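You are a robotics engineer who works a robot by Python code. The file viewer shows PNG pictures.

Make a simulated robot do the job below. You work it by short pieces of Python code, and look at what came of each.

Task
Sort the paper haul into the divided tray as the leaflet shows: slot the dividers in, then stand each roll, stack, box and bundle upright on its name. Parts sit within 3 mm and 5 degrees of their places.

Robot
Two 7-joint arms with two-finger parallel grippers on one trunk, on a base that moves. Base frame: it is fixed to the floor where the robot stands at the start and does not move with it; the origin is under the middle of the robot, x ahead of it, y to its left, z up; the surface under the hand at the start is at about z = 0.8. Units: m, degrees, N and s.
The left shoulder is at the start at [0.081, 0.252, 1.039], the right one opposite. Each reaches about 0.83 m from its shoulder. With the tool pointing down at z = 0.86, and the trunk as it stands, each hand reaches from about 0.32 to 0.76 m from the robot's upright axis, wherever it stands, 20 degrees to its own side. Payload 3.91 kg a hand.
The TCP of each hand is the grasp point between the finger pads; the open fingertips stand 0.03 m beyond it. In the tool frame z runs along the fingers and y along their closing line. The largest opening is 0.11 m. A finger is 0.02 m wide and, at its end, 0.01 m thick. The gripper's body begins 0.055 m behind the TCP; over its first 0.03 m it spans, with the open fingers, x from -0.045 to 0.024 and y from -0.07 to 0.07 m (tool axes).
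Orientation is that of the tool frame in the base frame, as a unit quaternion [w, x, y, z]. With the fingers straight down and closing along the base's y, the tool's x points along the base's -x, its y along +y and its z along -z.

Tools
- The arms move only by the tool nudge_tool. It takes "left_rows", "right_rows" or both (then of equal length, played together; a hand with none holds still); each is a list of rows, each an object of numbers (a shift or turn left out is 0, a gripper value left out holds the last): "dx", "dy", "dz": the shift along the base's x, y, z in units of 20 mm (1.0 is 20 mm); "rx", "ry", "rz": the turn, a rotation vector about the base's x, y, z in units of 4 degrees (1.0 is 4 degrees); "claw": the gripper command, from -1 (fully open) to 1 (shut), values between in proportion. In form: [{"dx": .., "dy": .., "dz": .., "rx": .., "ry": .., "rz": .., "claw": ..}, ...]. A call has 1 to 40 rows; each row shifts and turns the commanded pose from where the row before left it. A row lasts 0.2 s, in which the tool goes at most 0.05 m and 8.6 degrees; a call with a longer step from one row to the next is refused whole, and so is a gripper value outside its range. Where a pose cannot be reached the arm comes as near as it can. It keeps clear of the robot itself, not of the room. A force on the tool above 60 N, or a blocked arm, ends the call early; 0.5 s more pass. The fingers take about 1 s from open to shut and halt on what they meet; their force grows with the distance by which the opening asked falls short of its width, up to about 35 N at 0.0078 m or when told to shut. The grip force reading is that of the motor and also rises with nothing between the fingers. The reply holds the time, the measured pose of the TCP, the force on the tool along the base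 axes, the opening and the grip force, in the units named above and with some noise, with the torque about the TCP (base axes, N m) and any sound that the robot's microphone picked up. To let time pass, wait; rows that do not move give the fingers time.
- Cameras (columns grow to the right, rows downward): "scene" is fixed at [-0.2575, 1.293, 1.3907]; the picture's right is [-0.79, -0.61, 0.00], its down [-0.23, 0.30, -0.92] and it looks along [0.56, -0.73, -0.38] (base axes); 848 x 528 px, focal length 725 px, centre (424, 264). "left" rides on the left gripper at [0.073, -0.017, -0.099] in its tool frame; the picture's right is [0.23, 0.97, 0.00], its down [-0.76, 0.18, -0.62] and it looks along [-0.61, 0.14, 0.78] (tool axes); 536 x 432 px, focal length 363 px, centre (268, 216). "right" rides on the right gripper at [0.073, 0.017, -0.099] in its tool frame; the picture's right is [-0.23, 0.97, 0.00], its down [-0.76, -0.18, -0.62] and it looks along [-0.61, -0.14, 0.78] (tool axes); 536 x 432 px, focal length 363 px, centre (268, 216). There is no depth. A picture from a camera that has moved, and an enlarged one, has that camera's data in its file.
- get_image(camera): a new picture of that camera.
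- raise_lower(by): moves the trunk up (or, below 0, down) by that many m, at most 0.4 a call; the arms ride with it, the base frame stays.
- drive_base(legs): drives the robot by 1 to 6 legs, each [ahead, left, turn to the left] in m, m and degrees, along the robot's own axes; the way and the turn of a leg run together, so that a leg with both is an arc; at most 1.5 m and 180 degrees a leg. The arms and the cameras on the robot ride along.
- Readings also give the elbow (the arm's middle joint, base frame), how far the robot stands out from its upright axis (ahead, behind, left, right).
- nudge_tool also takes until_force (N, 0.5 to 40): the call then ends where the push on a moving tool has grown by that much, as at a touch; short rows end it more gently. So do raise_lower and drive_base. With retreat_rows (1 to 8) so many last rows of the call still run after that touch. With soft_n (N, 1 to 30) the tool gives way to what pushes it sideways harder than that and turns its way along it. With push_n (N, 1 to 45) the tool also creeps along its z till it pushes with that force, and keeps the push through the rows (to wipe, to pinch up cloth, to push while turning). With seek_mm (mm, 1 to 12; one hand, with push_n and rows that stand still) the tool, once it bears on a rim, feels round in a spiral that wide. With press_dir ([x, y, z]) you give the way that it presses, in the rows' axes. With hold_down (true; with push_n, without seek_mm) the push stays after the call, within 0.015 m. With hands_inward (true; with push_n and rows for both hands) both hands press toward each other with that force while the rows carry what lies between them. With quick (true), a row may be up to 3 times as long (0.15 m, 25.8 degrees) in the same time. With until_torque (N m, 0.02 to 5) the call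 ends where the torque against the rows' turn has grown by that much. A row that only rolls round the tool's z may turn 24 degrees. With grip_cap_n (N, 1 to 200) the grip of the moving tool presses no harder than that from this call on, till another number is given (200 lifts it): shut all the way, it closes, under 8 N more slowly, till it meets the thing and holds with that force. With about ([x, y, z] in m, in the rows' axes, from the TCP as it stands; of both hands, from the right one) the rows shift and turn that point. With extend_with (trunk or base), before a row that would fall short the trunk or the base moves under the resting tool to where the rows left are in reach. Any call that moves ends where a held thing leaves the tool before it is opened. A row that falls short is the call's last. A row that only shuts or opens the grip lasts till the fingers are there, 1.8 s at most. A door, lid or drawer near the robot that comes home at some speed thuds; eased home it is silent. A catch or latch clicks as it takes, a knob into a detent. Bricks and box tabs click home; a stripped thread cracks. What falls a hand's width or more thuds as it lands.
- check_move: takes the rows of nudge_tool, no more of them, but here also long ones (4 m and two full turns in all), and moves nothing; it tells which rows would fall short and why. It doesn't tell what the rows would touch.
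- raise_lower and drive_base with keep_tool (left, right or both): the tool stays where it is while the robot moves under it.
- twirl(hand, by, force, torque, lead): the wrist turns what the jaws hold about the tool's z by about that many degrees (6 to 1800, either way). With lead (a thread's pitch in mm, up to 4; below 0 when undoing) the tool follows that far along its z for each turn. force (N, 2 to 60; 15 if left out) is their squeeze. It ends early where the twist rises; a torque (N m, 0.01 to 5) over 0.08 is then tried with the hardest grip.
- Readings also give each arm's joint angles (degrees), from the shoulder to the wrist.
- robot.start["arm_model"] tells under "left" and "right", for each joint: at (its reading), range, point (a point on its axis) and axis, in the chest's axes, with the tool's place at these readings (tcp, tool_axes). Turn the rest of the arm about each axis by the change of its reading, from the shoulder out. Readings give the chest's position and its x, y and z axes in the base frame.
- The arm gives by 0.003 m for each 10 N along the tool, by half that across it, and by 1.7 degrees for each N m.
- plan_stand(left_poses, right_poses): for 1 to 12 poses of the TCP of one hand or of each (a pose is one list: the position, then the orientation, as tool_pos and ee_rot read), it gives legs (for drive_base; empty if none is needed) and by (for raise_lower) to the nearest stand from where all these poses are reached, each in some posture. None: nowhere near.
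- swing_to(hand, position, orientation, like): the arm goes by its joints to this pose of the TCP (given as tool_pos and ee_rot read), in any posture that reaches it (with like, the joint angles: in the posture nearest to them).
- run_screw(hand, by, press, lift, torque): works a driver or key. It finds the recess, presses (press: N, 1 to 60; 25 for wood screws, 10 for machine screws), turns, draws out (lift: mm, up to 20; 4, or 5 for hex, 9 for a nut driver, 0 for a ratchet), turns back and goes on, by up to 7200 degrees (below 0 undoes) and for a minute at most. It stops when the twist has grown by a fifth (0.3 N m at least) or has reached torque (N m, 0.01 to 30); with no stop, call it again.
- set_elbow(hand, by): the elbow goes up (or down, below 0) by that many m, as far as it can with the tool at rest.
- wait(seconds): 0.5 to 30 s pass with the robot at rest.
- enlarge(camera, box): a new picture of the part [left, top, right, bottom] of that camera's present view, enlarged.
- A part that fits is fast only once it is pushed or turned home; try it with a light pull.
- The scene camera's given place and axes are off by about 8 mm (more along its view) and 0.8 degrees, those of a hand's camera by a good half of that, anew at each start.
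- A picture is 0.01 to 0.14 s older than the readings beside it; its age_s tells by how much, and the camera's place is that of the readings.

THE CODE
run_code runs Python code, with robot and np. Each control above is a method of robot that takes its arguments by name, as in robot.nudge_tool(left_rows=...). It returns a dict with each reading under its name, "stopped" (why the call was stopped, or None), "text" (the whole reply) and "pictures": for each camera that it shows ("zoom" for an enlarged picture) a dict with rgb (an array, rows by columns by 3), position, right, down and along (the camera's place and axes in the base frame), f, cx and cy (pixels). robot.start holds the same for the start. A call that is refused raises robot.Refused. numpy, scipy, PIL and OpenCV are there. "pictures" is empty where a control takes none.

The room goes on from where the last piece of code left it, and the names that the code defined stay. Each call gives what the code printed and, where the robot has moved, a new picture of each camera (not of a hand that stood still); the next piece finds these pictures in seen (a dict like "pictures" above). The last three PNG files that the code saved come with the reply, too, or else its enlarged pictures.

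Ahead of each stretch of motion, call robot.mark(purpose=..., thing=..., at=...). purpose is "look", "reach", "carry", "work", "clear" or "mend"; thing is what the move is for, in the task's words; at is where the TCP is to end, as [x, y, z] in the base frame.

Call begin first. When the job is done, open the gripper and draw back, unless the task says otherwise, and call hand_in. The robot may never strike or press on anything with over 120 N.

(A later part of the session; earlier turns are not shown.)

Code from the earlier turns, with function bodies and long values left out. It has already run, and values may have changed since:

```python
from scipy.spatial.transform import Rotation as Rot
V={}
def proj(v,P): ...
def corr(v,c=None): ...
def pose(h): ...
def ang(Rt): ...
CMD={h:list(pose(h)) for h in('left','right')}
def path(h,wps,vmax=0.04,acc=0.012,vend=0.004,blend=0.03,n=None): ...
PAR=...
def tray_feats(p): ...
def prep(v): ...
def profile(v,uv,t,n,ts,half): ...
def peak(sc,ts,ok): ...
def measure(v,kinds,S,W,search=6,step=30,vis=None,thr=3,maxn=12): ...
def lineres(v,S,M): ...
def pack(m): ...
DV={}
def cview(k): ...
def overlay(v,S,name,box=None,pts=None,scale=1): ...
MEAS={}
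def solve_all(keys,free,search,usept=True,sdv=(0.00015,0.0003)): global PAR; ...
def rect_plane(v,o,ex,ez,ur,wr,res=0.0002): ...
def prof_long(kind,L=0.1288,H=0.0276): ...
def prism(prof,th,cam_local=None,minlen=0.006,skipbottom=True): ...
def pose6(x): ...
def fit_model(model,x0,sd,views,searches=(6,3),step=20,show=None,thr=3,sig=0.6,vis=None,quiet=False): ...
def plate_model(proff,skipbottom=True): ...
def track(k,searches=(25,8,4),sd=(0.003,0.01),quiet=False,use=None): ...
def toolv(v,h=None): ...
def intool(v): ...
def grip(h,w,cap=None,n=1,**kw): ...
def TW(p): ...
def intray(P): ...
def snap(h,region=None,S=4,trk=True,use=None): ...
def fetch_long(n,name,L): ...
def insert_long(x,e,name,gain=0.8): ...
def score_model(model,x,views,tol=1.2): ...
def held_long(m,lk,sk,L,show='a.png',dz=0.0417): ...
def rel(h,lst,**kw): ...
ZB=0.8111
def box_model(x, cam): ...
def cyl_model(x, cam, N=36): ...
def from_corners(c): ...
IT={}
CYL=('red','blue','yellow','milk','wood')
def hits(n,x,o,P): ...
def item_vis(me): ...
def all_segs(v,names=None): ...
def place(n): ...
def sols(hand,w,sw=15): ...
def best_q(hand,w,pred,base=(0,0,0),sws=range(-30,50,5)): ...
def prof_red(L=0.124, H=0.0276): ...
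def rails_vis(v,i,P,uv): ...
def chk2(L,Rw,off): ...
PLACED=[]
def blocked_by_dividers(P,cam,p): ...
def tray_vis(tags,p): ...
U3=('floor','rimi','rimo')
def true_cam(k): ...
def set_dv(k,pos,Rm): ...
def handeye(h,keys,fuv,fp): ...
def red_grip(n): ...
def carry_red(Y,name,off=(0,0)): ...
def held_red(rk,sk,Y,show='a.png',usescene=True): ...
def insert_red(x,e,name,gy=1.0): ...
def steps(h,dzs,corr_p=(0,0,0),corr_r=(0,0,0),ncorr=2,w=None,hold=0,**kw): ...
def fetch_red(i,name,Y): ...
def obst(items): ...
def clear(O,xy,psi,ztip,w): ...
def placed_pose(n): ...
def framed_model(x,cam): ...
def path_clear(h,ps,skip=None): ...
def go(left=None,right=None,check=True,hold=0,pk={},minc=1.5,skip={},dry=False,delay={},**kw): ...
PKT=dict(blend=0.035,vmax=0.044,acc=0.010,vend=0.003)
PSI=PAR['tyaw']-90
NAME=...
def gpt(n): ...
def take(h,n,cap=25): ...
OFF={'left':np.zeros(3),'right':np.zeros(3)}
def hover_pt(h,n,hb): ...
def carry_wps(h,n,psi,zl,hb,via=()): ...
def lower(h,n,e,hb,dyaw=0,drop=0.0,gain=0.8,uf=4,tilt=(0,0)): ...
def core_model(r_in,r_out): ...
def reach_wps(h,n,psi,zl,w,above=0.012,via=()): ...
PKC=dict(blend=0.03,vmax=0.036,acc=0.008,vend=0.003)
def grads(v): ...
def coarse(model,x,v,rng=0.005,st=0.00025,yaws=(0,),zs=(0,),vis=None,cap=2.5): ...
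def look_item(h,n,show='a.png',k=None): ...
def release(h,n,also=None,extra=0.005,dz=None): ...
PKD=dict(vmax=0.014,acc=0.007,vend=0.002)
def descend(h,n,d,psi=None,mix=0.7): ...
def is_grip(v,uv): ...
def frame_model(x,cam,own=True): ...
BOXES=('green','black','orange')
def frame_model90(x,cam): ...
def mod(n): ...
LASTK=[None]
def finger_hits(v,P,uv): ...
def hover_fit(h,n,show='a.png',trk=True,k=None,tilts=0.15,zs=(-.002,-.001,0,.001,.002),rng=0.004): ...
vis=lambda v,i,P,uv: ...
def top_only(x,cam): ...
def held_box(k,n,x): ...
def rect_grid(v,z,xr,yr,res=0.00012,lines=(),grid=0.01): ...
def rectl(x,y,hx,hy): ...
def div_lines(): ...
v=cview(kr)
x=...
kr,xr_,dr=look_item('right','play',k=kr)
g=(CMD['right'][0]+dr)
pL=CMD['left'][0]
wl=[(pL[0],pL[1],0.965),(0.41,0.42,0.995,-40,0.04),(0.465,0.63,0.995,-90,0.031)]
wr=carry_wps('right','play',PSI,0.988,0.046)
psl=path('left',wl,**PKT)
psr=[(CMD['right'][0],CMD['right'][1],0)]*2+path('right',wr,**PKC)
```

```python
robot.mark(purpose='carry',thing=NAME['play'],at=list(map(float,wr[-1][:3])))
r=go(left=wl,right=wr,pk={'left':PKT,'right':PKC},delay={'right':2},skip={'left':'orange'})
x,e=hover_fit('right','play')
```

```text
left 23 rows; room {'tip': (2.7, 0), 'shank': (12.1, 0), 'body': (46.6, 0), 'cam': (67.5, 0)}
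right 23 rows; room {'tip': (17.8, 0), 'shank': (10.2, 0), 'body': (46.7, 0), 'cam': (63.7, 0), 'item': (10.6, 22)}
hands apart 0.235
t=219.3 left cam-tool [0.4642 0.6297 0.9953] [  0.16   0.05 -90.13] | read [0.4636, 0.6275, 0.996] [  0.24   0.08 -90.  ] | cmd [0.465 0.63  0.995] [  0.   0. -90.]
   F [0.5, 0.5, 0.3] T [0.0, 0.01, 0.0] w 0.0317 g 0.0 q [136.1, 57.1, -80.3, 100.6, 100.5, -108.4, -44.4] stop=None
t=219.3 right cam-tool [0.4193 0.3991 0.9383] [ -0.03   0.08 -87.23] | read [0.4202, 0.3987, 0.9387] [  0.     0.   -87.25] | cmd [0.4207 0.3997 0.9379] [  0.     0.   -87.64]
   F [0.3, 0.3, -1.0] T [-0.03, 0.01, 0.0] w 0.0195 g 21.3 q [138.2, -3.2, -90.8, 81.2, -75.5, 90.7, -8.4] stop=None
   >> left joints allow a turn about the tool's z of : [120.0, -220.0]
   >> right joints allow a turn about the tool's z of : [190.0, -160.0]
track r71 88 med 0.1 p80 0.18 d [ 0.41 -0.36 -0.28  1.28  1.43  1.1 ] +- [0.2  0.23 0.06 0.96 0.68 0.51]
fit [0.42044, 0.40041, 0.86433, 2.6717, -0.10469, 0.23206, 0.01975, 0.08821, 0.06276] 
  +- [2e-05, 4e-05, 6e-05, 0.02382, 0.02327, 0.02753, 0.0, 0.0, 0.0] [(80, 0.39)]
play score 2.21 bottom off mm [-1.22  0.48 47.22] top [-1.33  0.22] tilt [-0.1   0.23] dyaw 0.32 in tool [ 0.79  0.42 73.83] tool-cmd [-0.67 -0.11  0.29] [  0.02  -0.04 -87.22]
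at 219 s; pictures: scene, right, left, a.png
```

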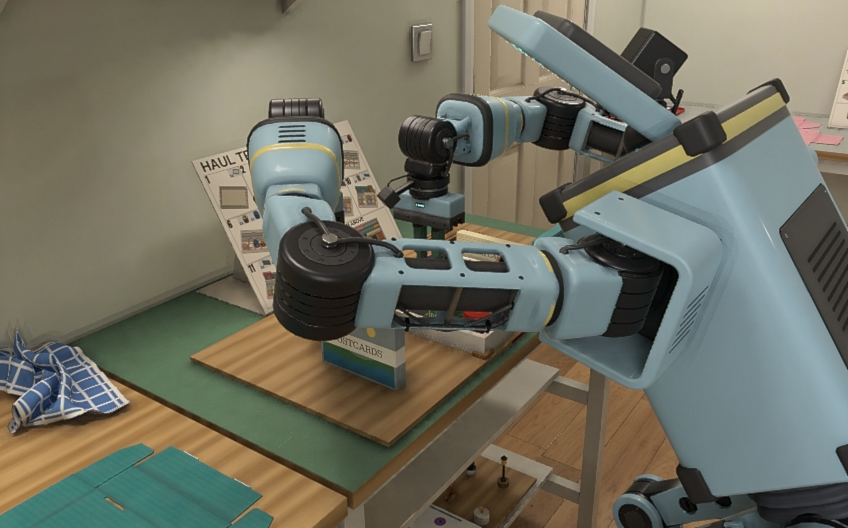

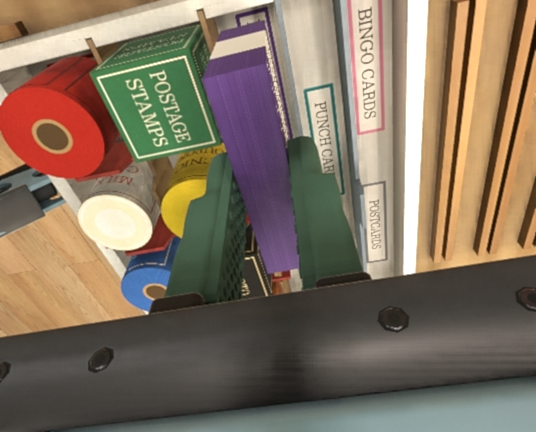

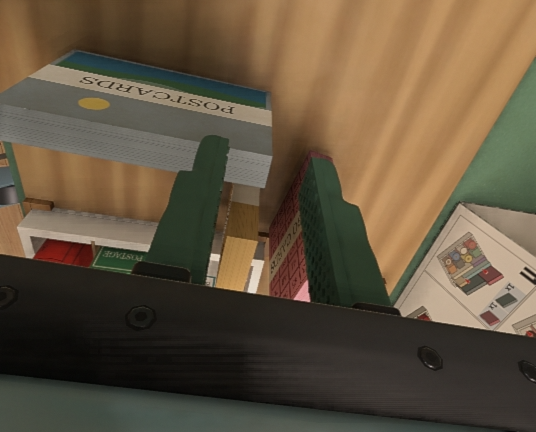

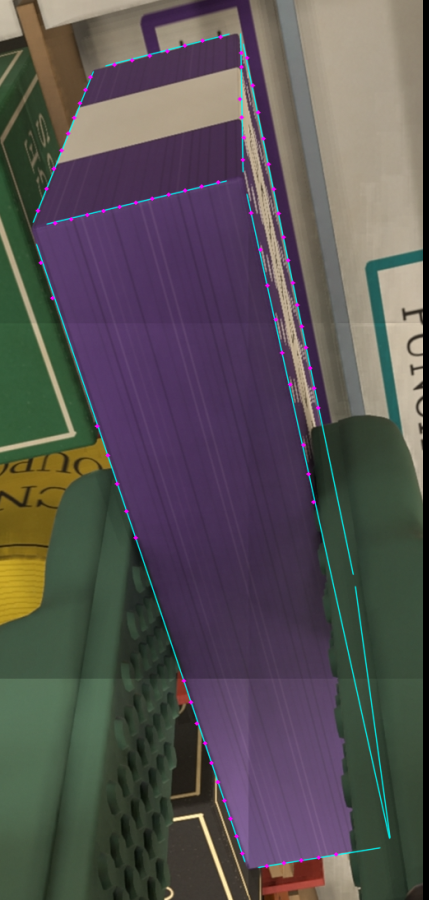

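```python
robot.mark(purpose='carry',thing=NAME['play'],at=hover_pt('right','play',0).tolist())
r=lower('right','play',e,0.0467,dyaw=-0.3,gain=0.9)
x2,e2=hover_fit('right','play')
```

```text
t=223.1 right cam-tool [0.4228 0.3999 0.8929] [ -0.04  -0.03 -87.69] | read [0.4222, 0.3984, 0.8919] [ -0.08  -0.08 -87.73] | cmd [0.4218 0.3993 0.8897] [  0.     0.   -87.94]
   F [-0.1, 0.8, 0.4] T [-0.07, 0.0, -0.01] w 0.0195 g 20.9 q [135.3, -3.1, -94.9, 82.7, -77.9, 86.2, -7.3] stop=stopped in row 15 (right hand): the force on the tool changed by as much as was asked; the commanded pose now lies on the row's line, as far along as the tool got
   >> right joints allow a turn about the tool's z of : [190.0, -160.0]
   >> stopped in row 15 (right hand) : the force on the tool changed by as much as was asked; the commanded pose now lies on the row's line, as far along as the tool got
went down 0.0468 of 0.0467
track r72 60 med 0.08 p80 0.21 d [-1.19  0.12  1.28  0.48  1.51  0.8 ] +- [0.24 0.27 0.07 1.31 0.94 0.49]
fit [0.42209, 0.40003, 0.81809, 2.20827, -0.06543, 0.22109, 0.01975, 0.08821, 0.06276] 
  +- [0.0001, 0.0001, 9e-05, 0.02512, 0.089, 0.06167, 0.0, 0.0, 0.0] [(54, 0.26)]
play score 2.32 bottom off mm [0.41 0.03 0.97] top [ 0.34 -0.21] tilt [-0.07  0.22] dyaw -0.15 in tool [ 0.81  0.28 73.89] tool-cmd [-0.11 -0.05 -0.45] [ -0.03  -0.13 -87.67]
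at 223 s; pictures: scene, right, a.png
```

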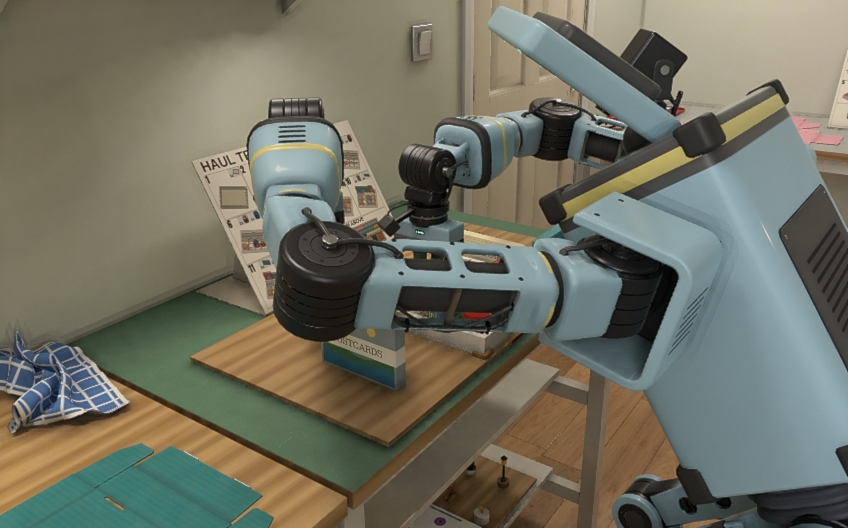

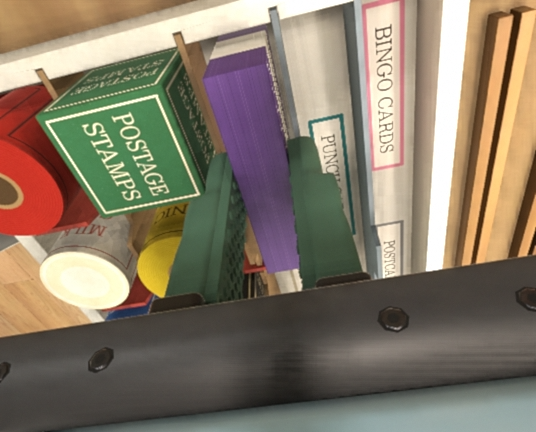

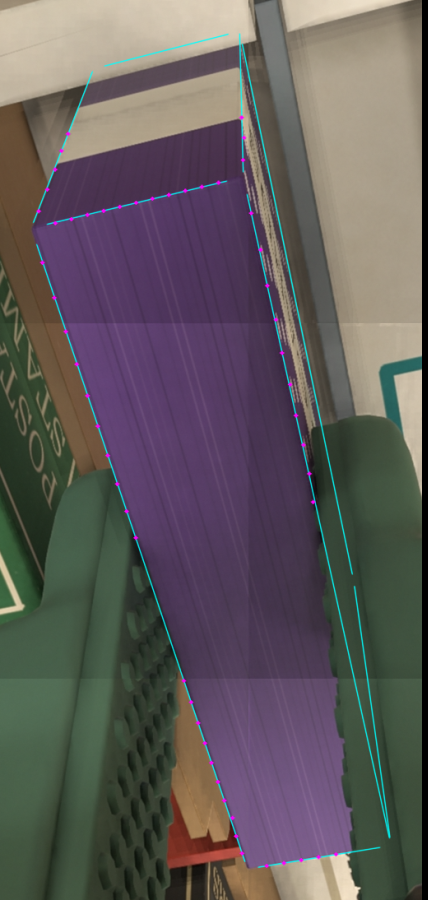

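```python
robot.mark(purpose='clear',thing=NAME['play'],at=CMD['right'][0].tolist())
r=release('right','play',extra=0.005)
wr=reach_wps('right','flash',-0.86,0.945,0.034)
go(right=wr,pk=PKT,dry=True,skip={'right':'play'}); go(right=wr,pk=PKT,dry=True)
for p in path('right',wr,**PKT): print(p[0].round(3),ang(p[1])[2].round(0),round(p[2],4))
```

```text
t=223.7 right cam-tool [0.4227 0.4    0.8929] [ -0.06  -0.03 -87.69] | read [0.4222, 0.3985, 0.8919] [ -0.08  -0.08 -87.73] | cmd [0.4218 0.3993 0.8924] [  0.     0.   -87.94]
   F [0.1, -0.1, 0.4] T [-0.02, 0.01, -0.01] w 0.0251 g 0.0 q [135.3, -3.1, -94.9, 82.8, -77.9, 86.2, -7.3] stop=None
   >> right joints allow a turn about the tool's z of : [190.0, -160.0]
right 17 rows; room {'tip': (3.2, 0), 'shank': (22.1, 0), 'body': (45.5, 0), 'cam': (46.3, 0)}
right 17 rows; room {'tip': (2.4, 0), 'shank': (11.6, 0), 'body': (45.5, 0), 'cam': (46.3, 0)}
[0.422 0.399 0.9  ] -88.0 0.0247
[0.422 0.399 0.917] -88.0 0.0247
[0.423 0.392 0.941] -85.0 0.025
[0.427 0.371 0.945] -78.0 0.0258
[0.431 0.347 0.945] -70.0 0.0266
[0.435 0.322 0.945] -62.0 0.0275
[0.439 0.298 0.945] -54.0 0.0283
[0.443 0.274 0.945] -46.0 0.0292
[0.447 0.25  0.945] -38.0 0.03
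[0.451 0.226 0.945] -30.0 0.0309
[0.455 0.202 0.945] -22.0 0.0317
[0.459 0.178 0.945] -14.0 0.0326
[0.463 0.159 0.945] -8.0 0.0333
[0.465 0.144 0.942] -3.0 0.0338
[0.466 0.138 0.927] -1.0 0.034
[0.466 0.138 0.916] -1.0 0.034
[0.466 0.138 0.913] -1.0 0.034
at 224 s; pictures: scene, right
```

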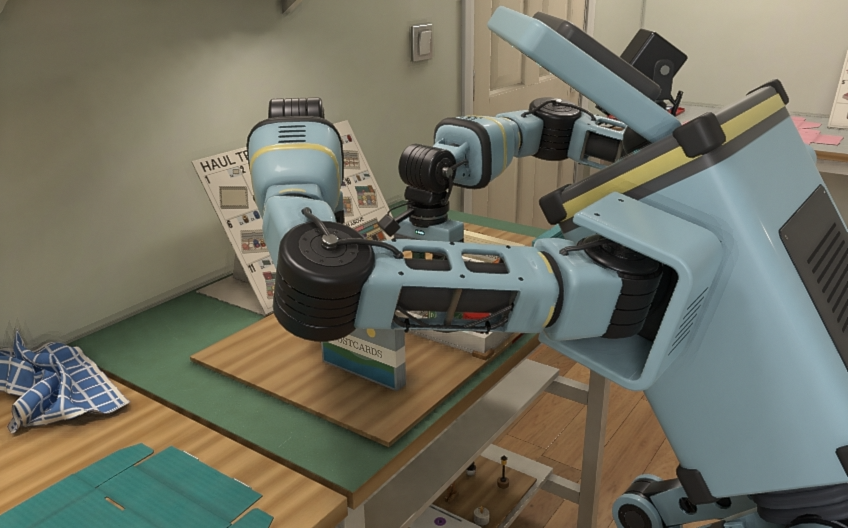

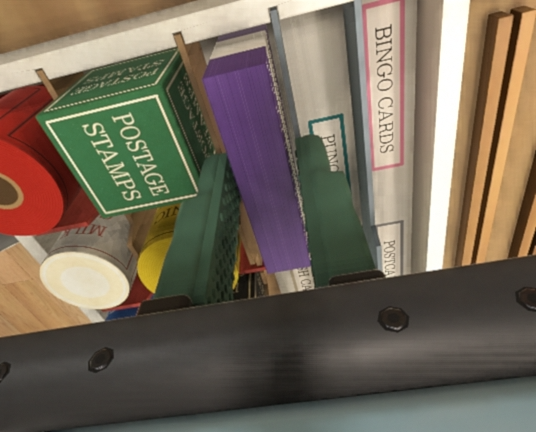

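```python
robot.mark(purpose='reach',thing=NAME['flash'],at=gpt('flash').tolist())
r=go(right=wr,pk=PKT)
kr,xr_,dr=look_item('right','flash')
v=cview(kr); x=fit_model(mod('flash'),xr_,[.001,.001,.0005,.5,0,0,.0005,.002,0],[v],searches=(8,4,2.5),vis=item_vis('flash'),thr=1.0,show='b.png')
```

```text
right 17 rows; room {'tip': (2.4, 0), 'shank': (11.6, 0), 'body': (45.5, 0), 'cam': (46.3, 0)}
t=227.6 right cam-tool [0.4645 0.1368 0.9125] [-0.06 -0.09 -0.47] | read [0.466, 0.1371, 0.9122] [-0.12 -0.23 -0.57] | cmd [0.4663 0.138  0.9135] [ 0.    0.   -0.86]
   F [0.6, -0.8, -0.2] T [-0.03, -0.01, 0.02] w 0.0335 g 0.1 q [131.1, 37.9, -87.6, 104.6, -82.9, 95.2, -112.4] stop=None
   >> right joints allow a turn about the tool's z of : [300.0, -60.0]
fit [0.46457, 0.13727, 0.8117, -90.93251, 0.0, 0.0, 0.01991, 0.15196, 0.06139] 
  +- [0.00015, 2e-05, 0.00013, 0.0126, 0.0, 0.0, 0.0, 0.0, 0.0] [(78, 0.19)]
flash score 2.49 grip point from tool mm [  0.1   0.5 -27.4] -> cmd [0.4663 0.1384 0.8861] planned [0.4663 0.138  0.8845] yaw -90.93 tool yaw -0.47
fit [0.4646, 0.13727, 0.81163, -90.93329, 0.0, 0.0, 0.01993, 0.15203, 0.06139] 
  +- [0.00075, 6e-05, 0.00045, 0.01258, 0.0, 0.0, 7e-05, 0.0015, 0.0] [(78, 0.19)]
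at 228 s; pictures: scene, right, a.png, b.png
```

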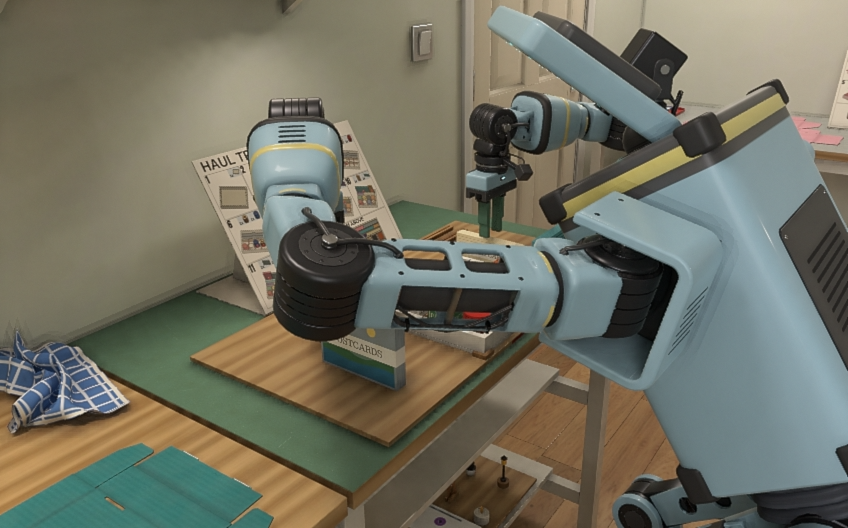

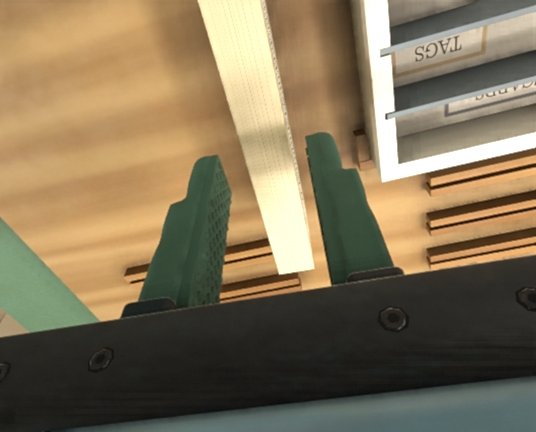

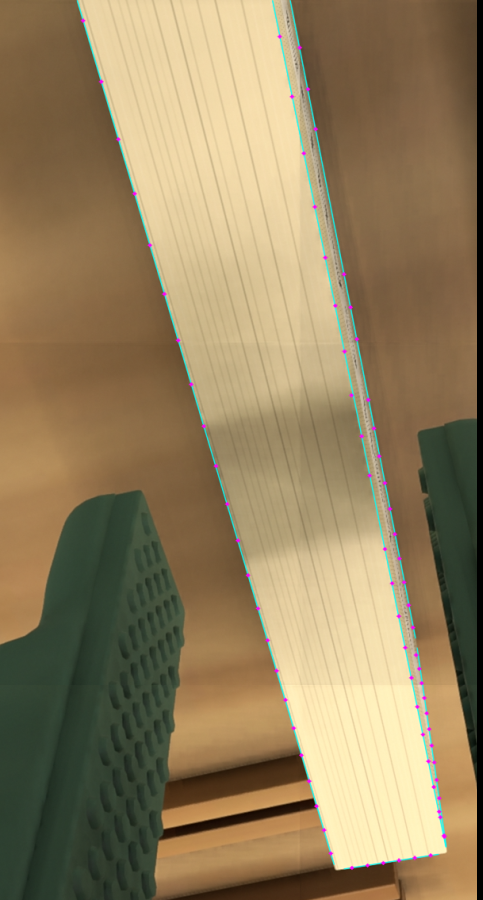

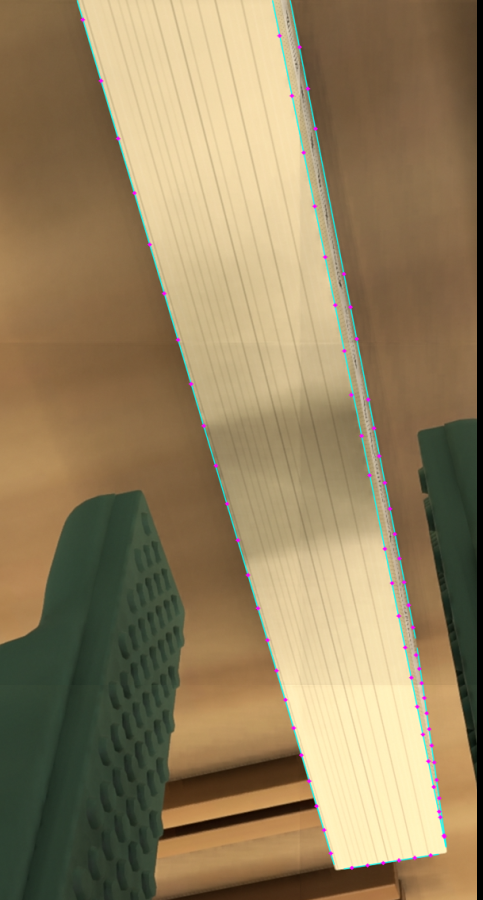

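```python
track(kr,searches=(18,8,4),sd=(0.0012,0.003),use=U3+('slot',))
v=cview(kr); print(toolv(v)[0],ang(toolv(v)[1]))
x0=np.array(IT['flash'],float); x0[:2]=xr_[:2]+DV[kr][:2]
x0,sc=coarse(mod('flash'),x0,v,0.003,yaws=(-.5,0,.5),zs=(0,),vis=item_vis('flash'))
xa=fit_model(mod('flash'),x0,[.002,.001,.0003,.5,0,0,.0003,0,.0005],[v],searches=(6,4,2.5),vis=item_vis('flash'),thr=1.0)
kinds,S,W,tags=tray_feats(PAR)
overlay(v,list(mod('flash')(xa,v['position']).values())+[s for s,t in zip(S,tags)],'a.png',(600,0,2144,1280))
print(IT['flash'])
```

```text
track r73 36 med 0.11 p80 0.17 d [ 1.27  0.2   1.38 -2.98  0.81  0.39] +- [0.24 0.32 0.29 1.65 1.43 0.94]
[0.4661 0.1378 0.9118] [-0.051  -0.2663 -0.4565]
fit [0.46653, 0.13831, 0.81109, -90.93799, 0.0, 0.0, 0.01991, 0.15196, 0.06131] 
  +- [0.00049, 6e-05, 0.00029, 0.01275, 0.0, 0.0, 7e-05, 0.0, 0.00038] [(79, 0.18)]
[  0.4663   0.138    0.8111 -90.8625   0.       0.       0.0199   0.152    0.0614]
at 228 s; pictures: a.png
```

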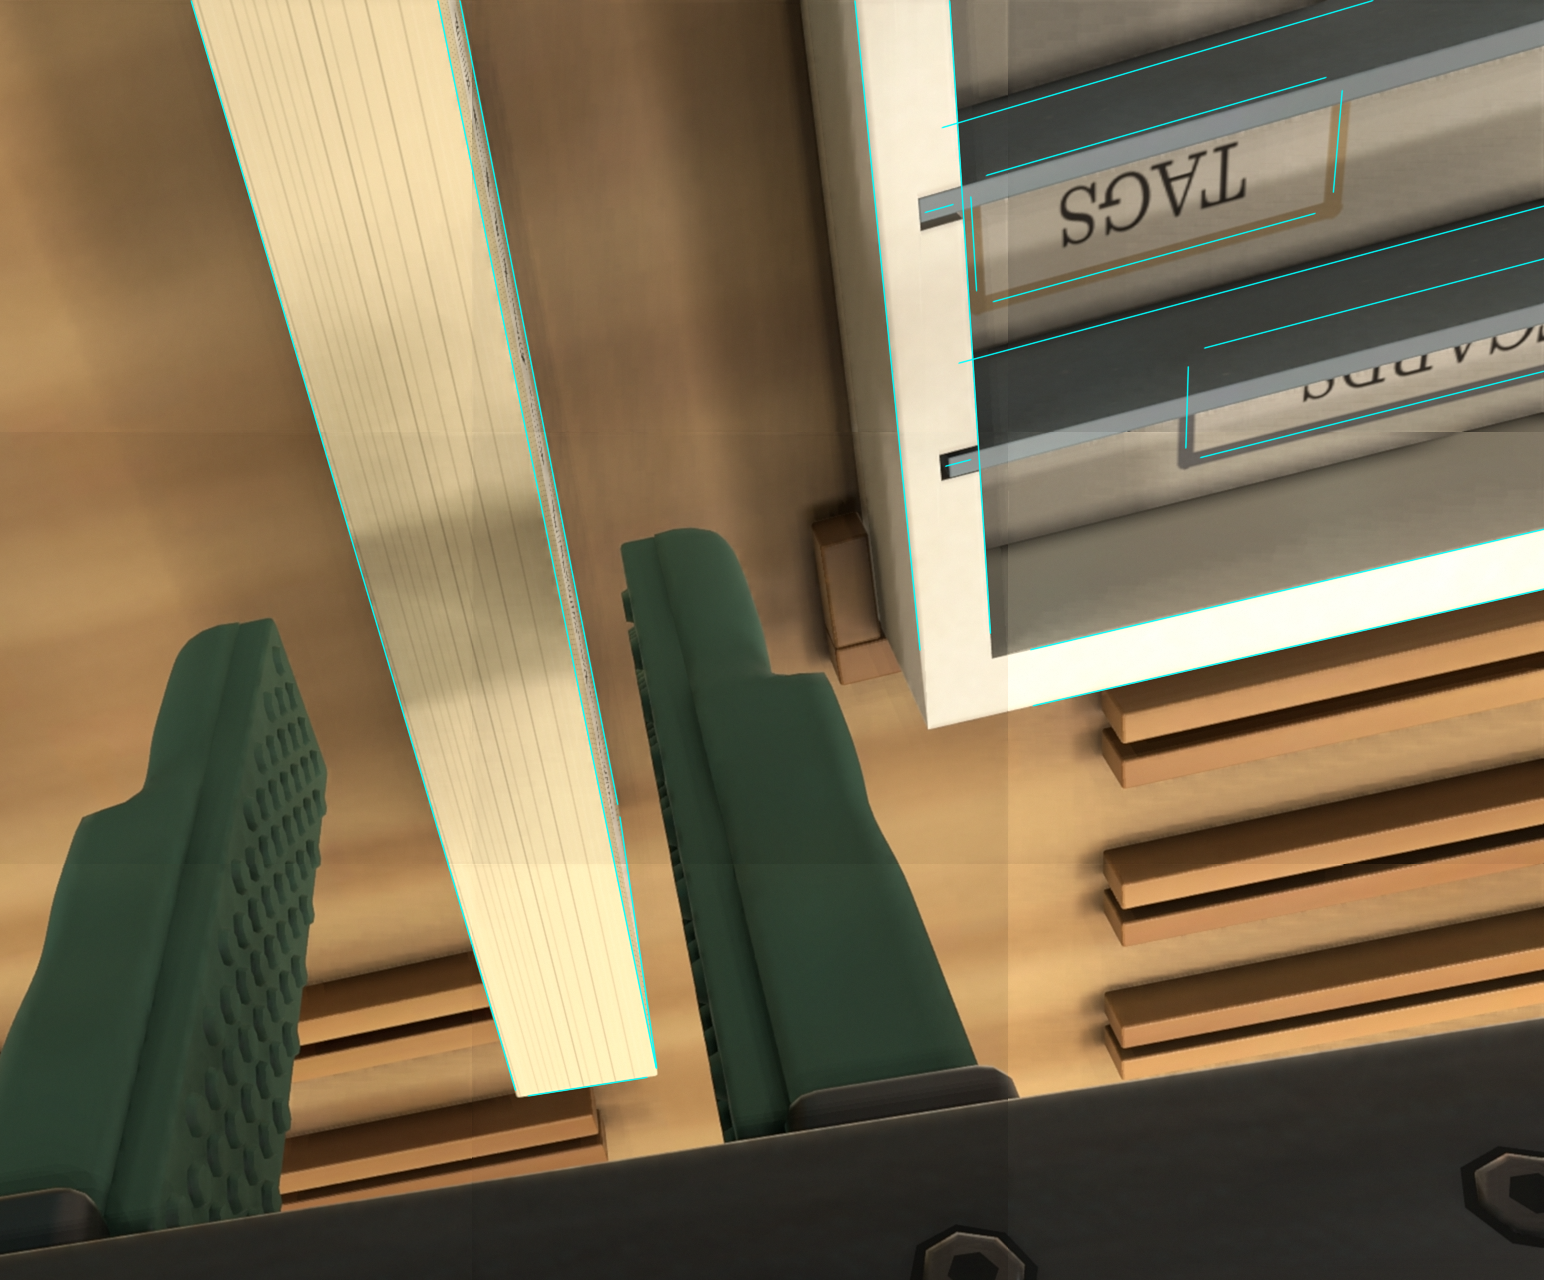

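```python
IT['flash']=np.array([0.4664,0.1382,ZB,-90.92,0,0,0.01991,0.15196,0.06135])
d=gpt('flash')-toolv(v)[0]; print(d)
r=descend('right','flash',d,psi=-1.2)
take('right','flash')
kg=snap('right',trk=False); track(kg,searches=(18,8,4),sd=(0.0012,0.003),use=U3+('slot',))
v=cview(kg); p,Rt=toolv(v)
xg=fit_model(mod('flash'),IT['flash'],[0,.001,.0003,.5,0,0,0,0,0],[v],searches=(8,4,2.5),vis=lambda v,i,P,uv:not finger_hits(v,P,uv),thr=1.0,show='a.png')
INT={'flash':Rt.T@(xg[:3]-p)}; print(p,ang(Rt),INT['flash']*1000)
```

```text
[ 0.0003  0.0004 -0.0274]
right 5 rows; room {'tip': (6.9, 4), 'shank': (10.7, 4), 'body': (67.2, 4), 'cam': (63.1, 4)}
t=228.9 right cam-tool [0.4666 0.1376 0.8858] [-0.08 -0.02 -1.  ] | read [0.4675, 0.1383, 0.8848] [-0.12 -0.11 -0.92] | cmd [0.4665 0.1383 0.8856] [ 0.   0.  -1.2]
   F [-0.8, 0.3, -0.4] T [0.03, 0.01, 0.0] w 0.0335 g 0.0 q [128.4, 37.9, -88.8, 105.2, -85.7, 92.9, -111.7] stop=None
   >> right joints allow a turn about the tool's z of : [280.0, -60.0]
t=229.9 right cam-tool [0.4666 0.1375 0.8856] [-0.1  -0.02 -1.  ] | read [0.4676, 0.1382, 0.8846] [-0.12 -0.11 -0.92] | cmd [0.4665 0.1383 0.8856] [ 0.   0.  -1.2]
   F [-0.2, 0.3, 0.5] T [0.01, -0.01, -0.03] w 0.0194 g 22.7 q [128.4, 37.9, -88.8, 105.1, -85.7, 92.9, -111.7] stop=None
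   >> right joints allow a turn about the tool's z of : [280.0, -60.0]
track r74 33 med 0.13 p80 0.26 d [ 1.26 -0.89  1.01 -3.3   1.55  0.91] +- [0.16 0.28 0.23 1.54 1.19 0.94]
fit [0.4664, 0.13894, 0.81091, -91.03558, 0.0, 0.0, 0.01991, 0.15196, 0.06135] 
  +- [0.0, 3e-05, 0.00013, 0.02141, 0.0, 0.0, 0.0, 0.0, 0.0] [(38, 0.46)]
[0.4672 0.1388 0.8845] [-0.0427 -0.2308 -0.9861] [ 1.1341  0.1552 73.5619]
at 230 s; pictures: scene, right, a.png
```

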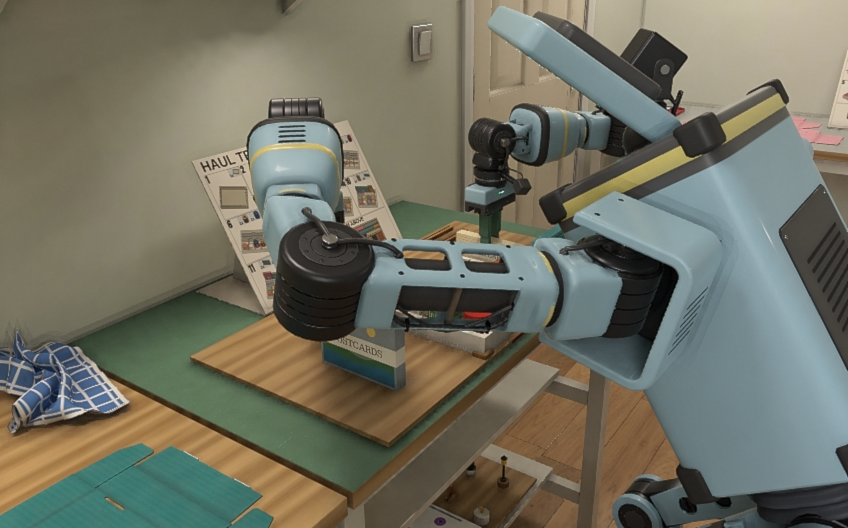

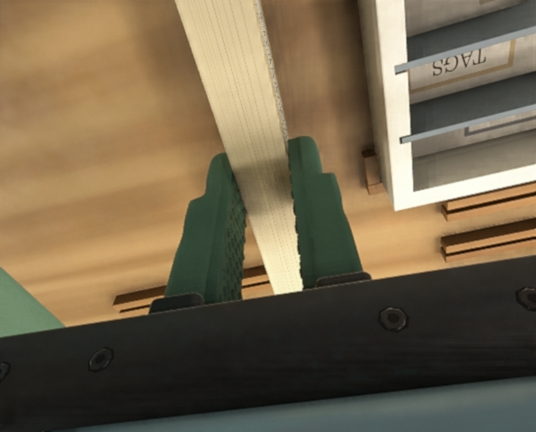

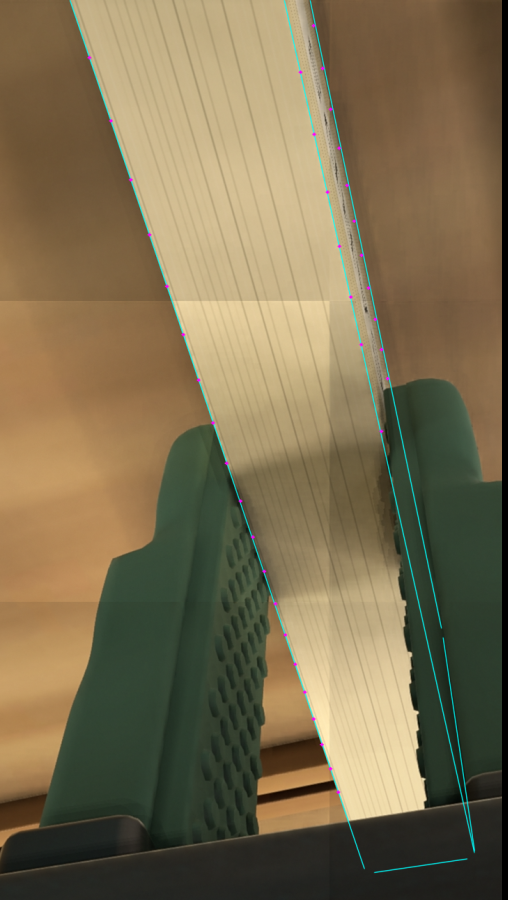

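```python
INR={'flash':Rt.T@pose6(xg)[0]}
def hover_long(h,n,show='a.png',k=None,use=U3+('slot',)):
    """held bundle whose ends are hidden: lengthwise place from the grip, the rest from the picture"""
    old=IT.pop(n); p0,Rt0=pose(h)
    def guess(p,Rt): return np.r_[p+Rt@INT[n],Rot.from_matrix(Rt@INR[n]).as_euler('ZYX',degrees=True),old[6:]]
    IT[n]=guess(p0,Rt0)
    try:
        if k is None:
            k=snap(h,trk=False); track(k,searches=(18,8,4),sd=(0.0012,0.003),use=use)
        v=cview(k); p,Rt=toolv(v); g=guess(p,Rt)
        def vis(v,i,P,uv): return (not finger_hits(v,P,uv)) and P[2]>PAR['tz']+0.03 and not any(hits(m,y,v['position'],P) for m,y in IT.items() if m!=n)
        x=fit_model(mod(n),g,[.001,0,.001,.3,.15,.15,0,0,0],[v],searches=(8,4,2.5),vis=vis,thr=1.0)
        kinds,S,W,tags=tray_feats(PAR); IT[n]=x
        if show: overlay(v,all_segs(v,[n]+[m for m in PLACED if m not in CYL and m not in BOXES])+[s for s,t in zip(S,tags) if t!='line'],show,(0,0,2144,1280),pts=MEAS[k][1],scale=0.72)
    finally: IT[n]=old
    e=intray(x[:3])-intray(place(n)); LASTK[0]=k
    print(n,'bottom off mm',(e*1000).round(2),'from grip alone',((intray(g[:3])-intray(place(n)))*1000).round(2),'tilt',x[4:6].round(2),'dyaw',round((x[3]-PAR['tyaw']+45)%90-45,2),'tool-cmd',((p-CMD[h][0])*1000).round(2),ang(Rt).round(2))
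    return x,e
OFF['right']=np.array([0.0,-0.001,0])
wr=carry_wps('right','flash',PSI-0.3,0.972,0.070)
go(right=wr,pk=PKC,dry=True)
for p in path('right',wr,**PKC): print(p[0].round(3),ang(p[1])[2].round(0),round(p[2],4))
```

```text
right 20 rows; room {'tip': (34.3, 0), 'shank': (45.5, 0), 'body': (81.4, 0), 'cam': (66.4, 0), 'item': (8.5, 19)}
[0.467 0.138 0.892] -1.0 0.0
[0.467 0.138 0.907] -1.0 0.0
[0.467 0.138 0.929] -1.0 0.0
[0.466 0.139 0.959] -2.0 0.0
[0.463 0.149 0.972] -8.0 0.0
[0.46  0.16  0.972] -15.0 0.0
[0.457 0.17  0.972] -21.0 0.0
[0.454 0.181 0.972] -28.0 0.0
[0.451 0.191 0.972] -35.0 0.0
[0.448 0.202 0.972] -41.0 0.0
[0.445 0.213 0.972] -48.0 0.0
[0.442 0.223 0.972] -55.0 0.0
[0.439 0.234 0.972] -61.0 0.0
[0.436 0.244 0.972] -68.0 0.0
[0.433 0.254 0.972] -75.0 0.0
[0.43  0.263 0.972] -80.0 0.0
[0.429 0.269 0.972] -84.0 0.0
[0.427 0.274 0.97 ] -87.0 0.0
[0.427 0.276 0.963] -88.0 0.0
[0.427 0.276 0.96 ] -88.0 0.0
at 230 s; pictures: scene
```

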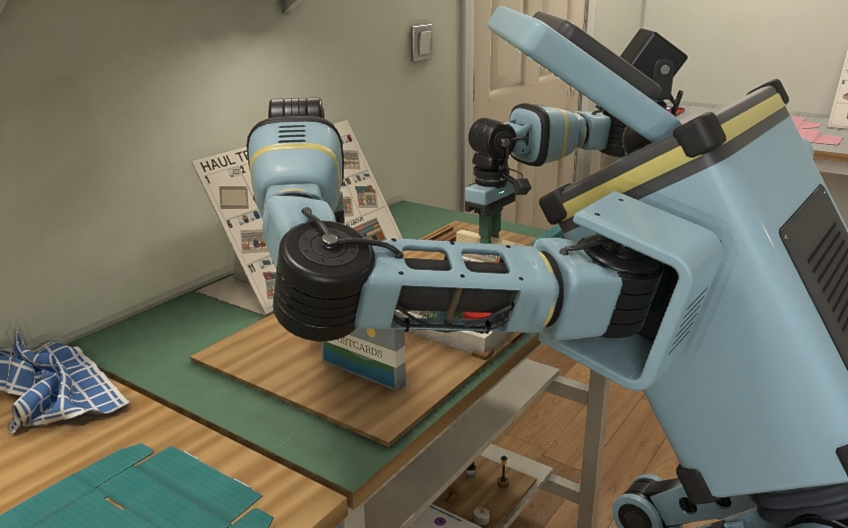

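```python
robot.mark(purpose='carry',thing=NAME['flash'],at=hover_pt('right','flash',0).tolist())
r=go(right=wr,pk=PKC)
x,e=hover_long('right','flash')
```

```text
right 20 rows; room {'tip': (34.3, 0), 'shank': (45.5, 0), 'body': (81.4, 0), 'cam': (66.4, 0), 'item': (8.5, 19)}
t=234.2 right cam-tool [0.4276 0.2738 0.958 ] [ -0.19  -0.03 -87.61] | read [0.4267, 0.2736, 0.9601] [ -0.08  -0.08 -87.89] | cmd [0.4268 0.2755 0.9605] [  0.     0.   -87.94]
   F [-0.2, -0.3, -0.4] T [-0.01, 0.0, -0.01] w 0.0195 g 22.5 q [141.8, 17.7, -91.0, 98.9, -72.6, 91.9, -10.8] stop=None
   >> right joints allow a turn about the tool's z of : [200.0, -160.0]
track r75 55 med 0.1 p80 0.17 d [-1.01  0.34 -1.04 -0.47 -0.66  2.83] +- [0.4  0.35 0.14 1.36 1.34 0.57]
fit [0.42663, 0.27521, 0.88576, -177.79276, -0.12415, -0.04756, 0.01991, 0.15196, 0.06135] 
  +- [3e-05, 0.0, 0.00014, 0.03437, 0.02784, 0.13378, 0.0, 0.0, 0.0] [(38, 0.18)]
flash bottom off mm [-0.17 -1.34 68.65] from grip alone [ 0.02 -1.34 68.41] tilt [-0.12 -0.05] dyaw -0.15 tool-cmd [-0.16 -1.19 -1.38] [ -0.23  -0.1  -87.76]
at 234 s; pictures: scene, right, a.png
```

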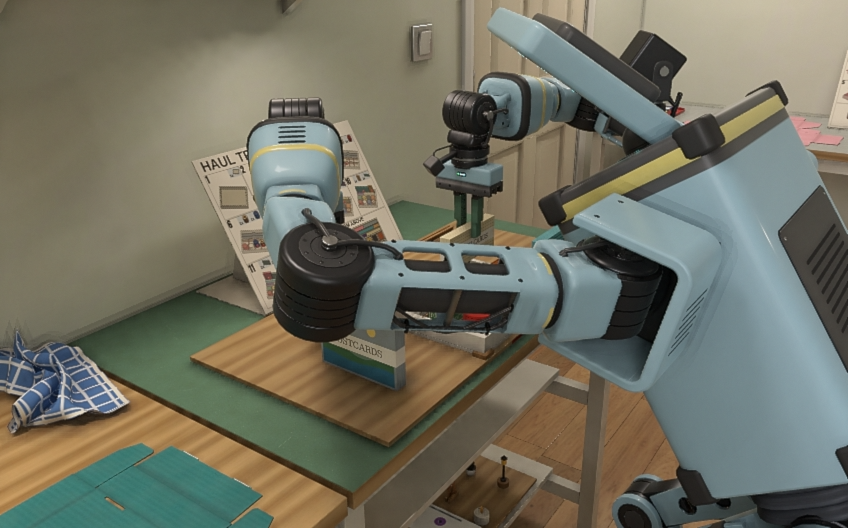

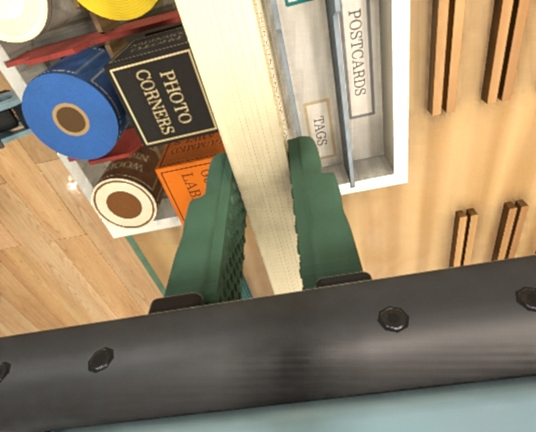

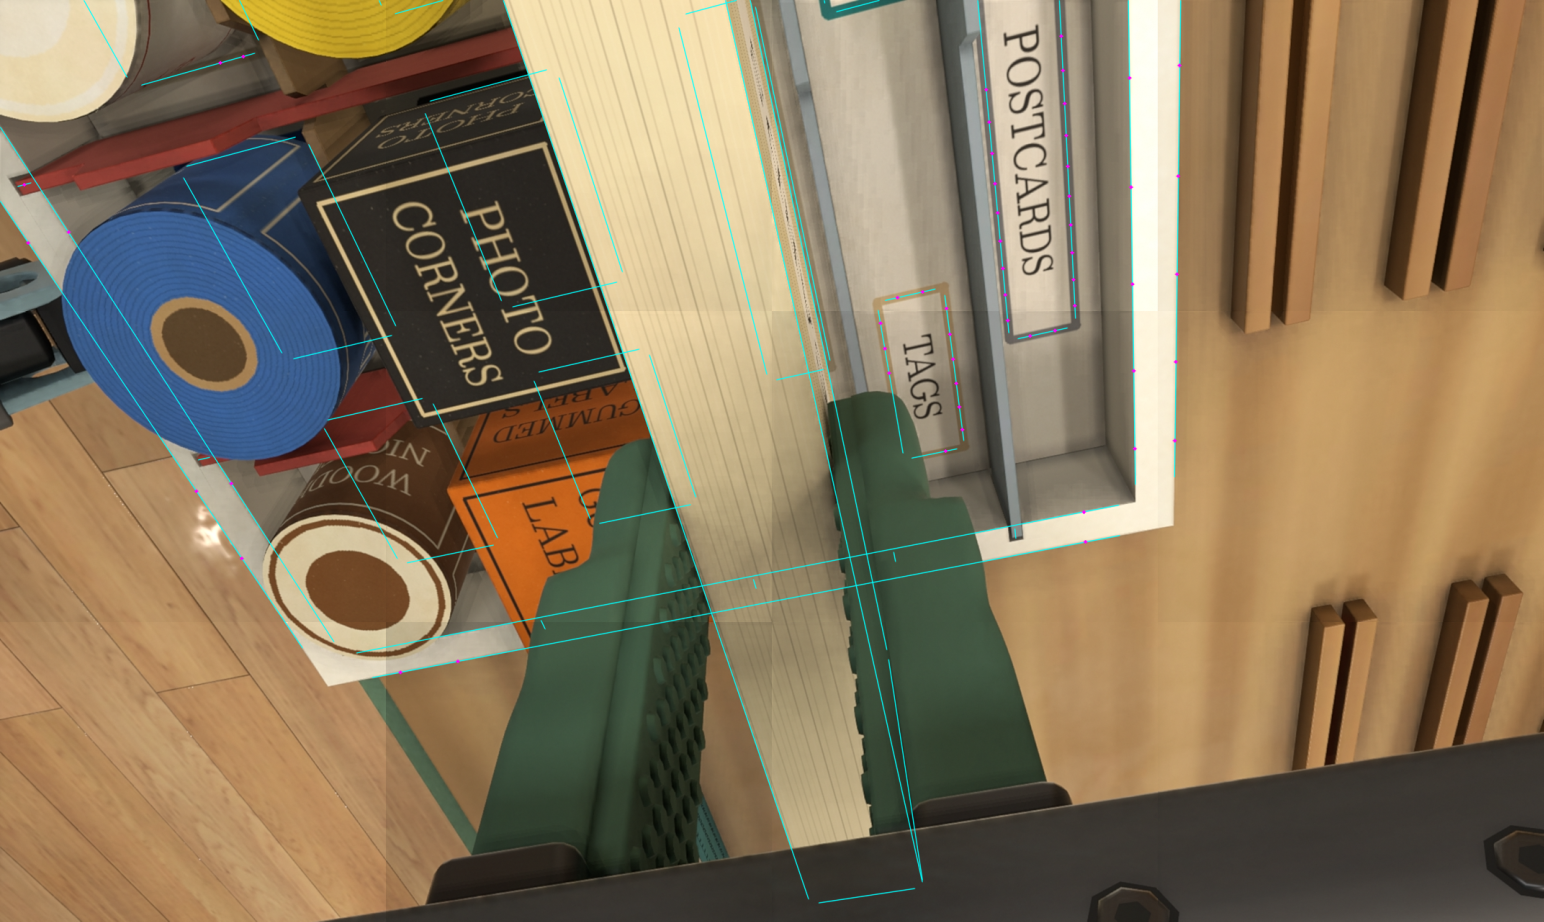

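```python
ks=snap('scene',region=[420,190,540,270]); vs=corr(V[ks])
uv=lambda P:proj(vs,np.atleast_2d(P))
xs=fit_model(mod('flash'),x,[.001,.002,.0005,.1,0,0,0,0,0],[vs],searches=(5,3),step=8,vis=lambda v,i,P,uv:uv[1]<236*4 and not (452*4<uv[0]<484*4 and uv[1]<229*4),thr=1.0,show='a.png')
print((intray(xs[:3])-intray(place('flash')))*1000)
```

```text
fit [0.42691, 0.27456, 0.88601, -177.72482, -0.12415, -0.04756, 0.01991, 0.15196, 0.06135] 
  +- [0.00055, 0.0009, 0.00035, 0.07411, 0.0, 0.0, 0.0, 0.0, 0.0] [(33, 0.14)]
[ 0.0803 -1.9921 68.8906]
at 234 s; pictures: a.png
```

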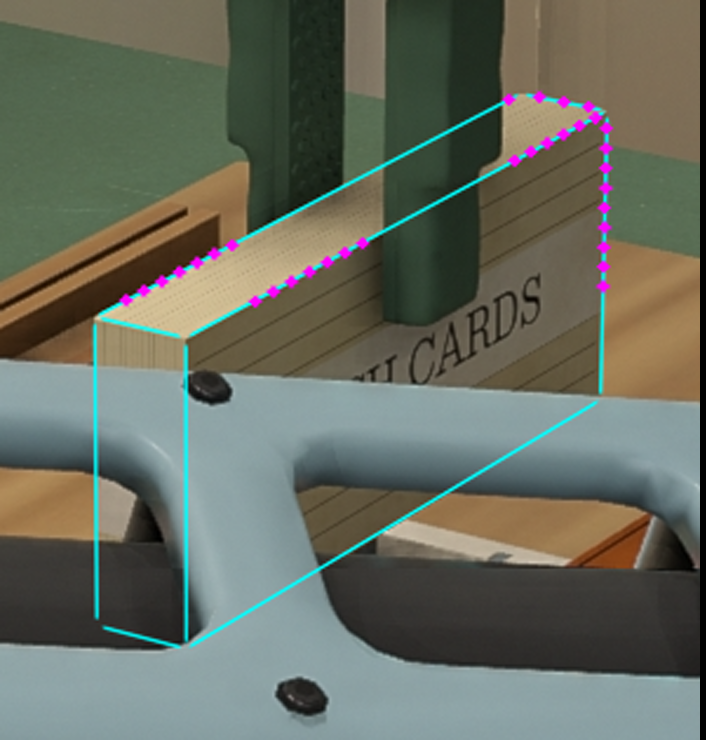

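```python
r=lower('right','flash',np.array([-0.0001,-0.0015,0]),0.0686,dyaw=0.1,gain=0.6)
x2,e2=hover_long('right','flash')
```

```text
t=238.2 right cam-tool [0.4263 0.276  0.8907] [ -0.2   -0.28 -87.61] | read [0.4275, 0.2757, 0.8913] [ -0.08  -0.24 -87.73] | cmd [0.4268 0.2764 0.8904] [  0.     0.   -87.84]
   F [-0.3, -0.1, 1.6] T [-0.02, 0.0, -0.01] w 0.0195 g 22.9 q [135.2, 17.7, -95.7, 101.8, -79.9, 85.8, -9.1] stop=None
   >> right joints allow a turn about the tool's z of : [200.0, -160.0]
went down 0.0688 of 0.0686
track r77 45 med 0.08 p80 0.24 d [ 0.3  -0.24 -0.11  0.7  -0.33  0.64] +- [0.16 0.28 0.06 1.34 0.7  0.59]
fit [0.4272, 0.27721, 0.81727, -177.71017, 0.32304, -0.07357, 0.01991, 0.15196, 0.06135] 
  +- [0.00017, 0.0, 0.00018, 0.03981, 0.14788, 0.14366, 0.0, 0.0, 0.0] [(27, 0.18)]
flash bottom off mm [0.48 0.64 0.16] from grip alone [ 0.43  0.64 -0.11] tilt [ 0.32 -0.07] dyaw -0.07 tool-cmd [-0.11 -0.17  0.21] [ -0.16  -0.29 -87.65]
at 238 s; pictures: scene, right, a.png
```

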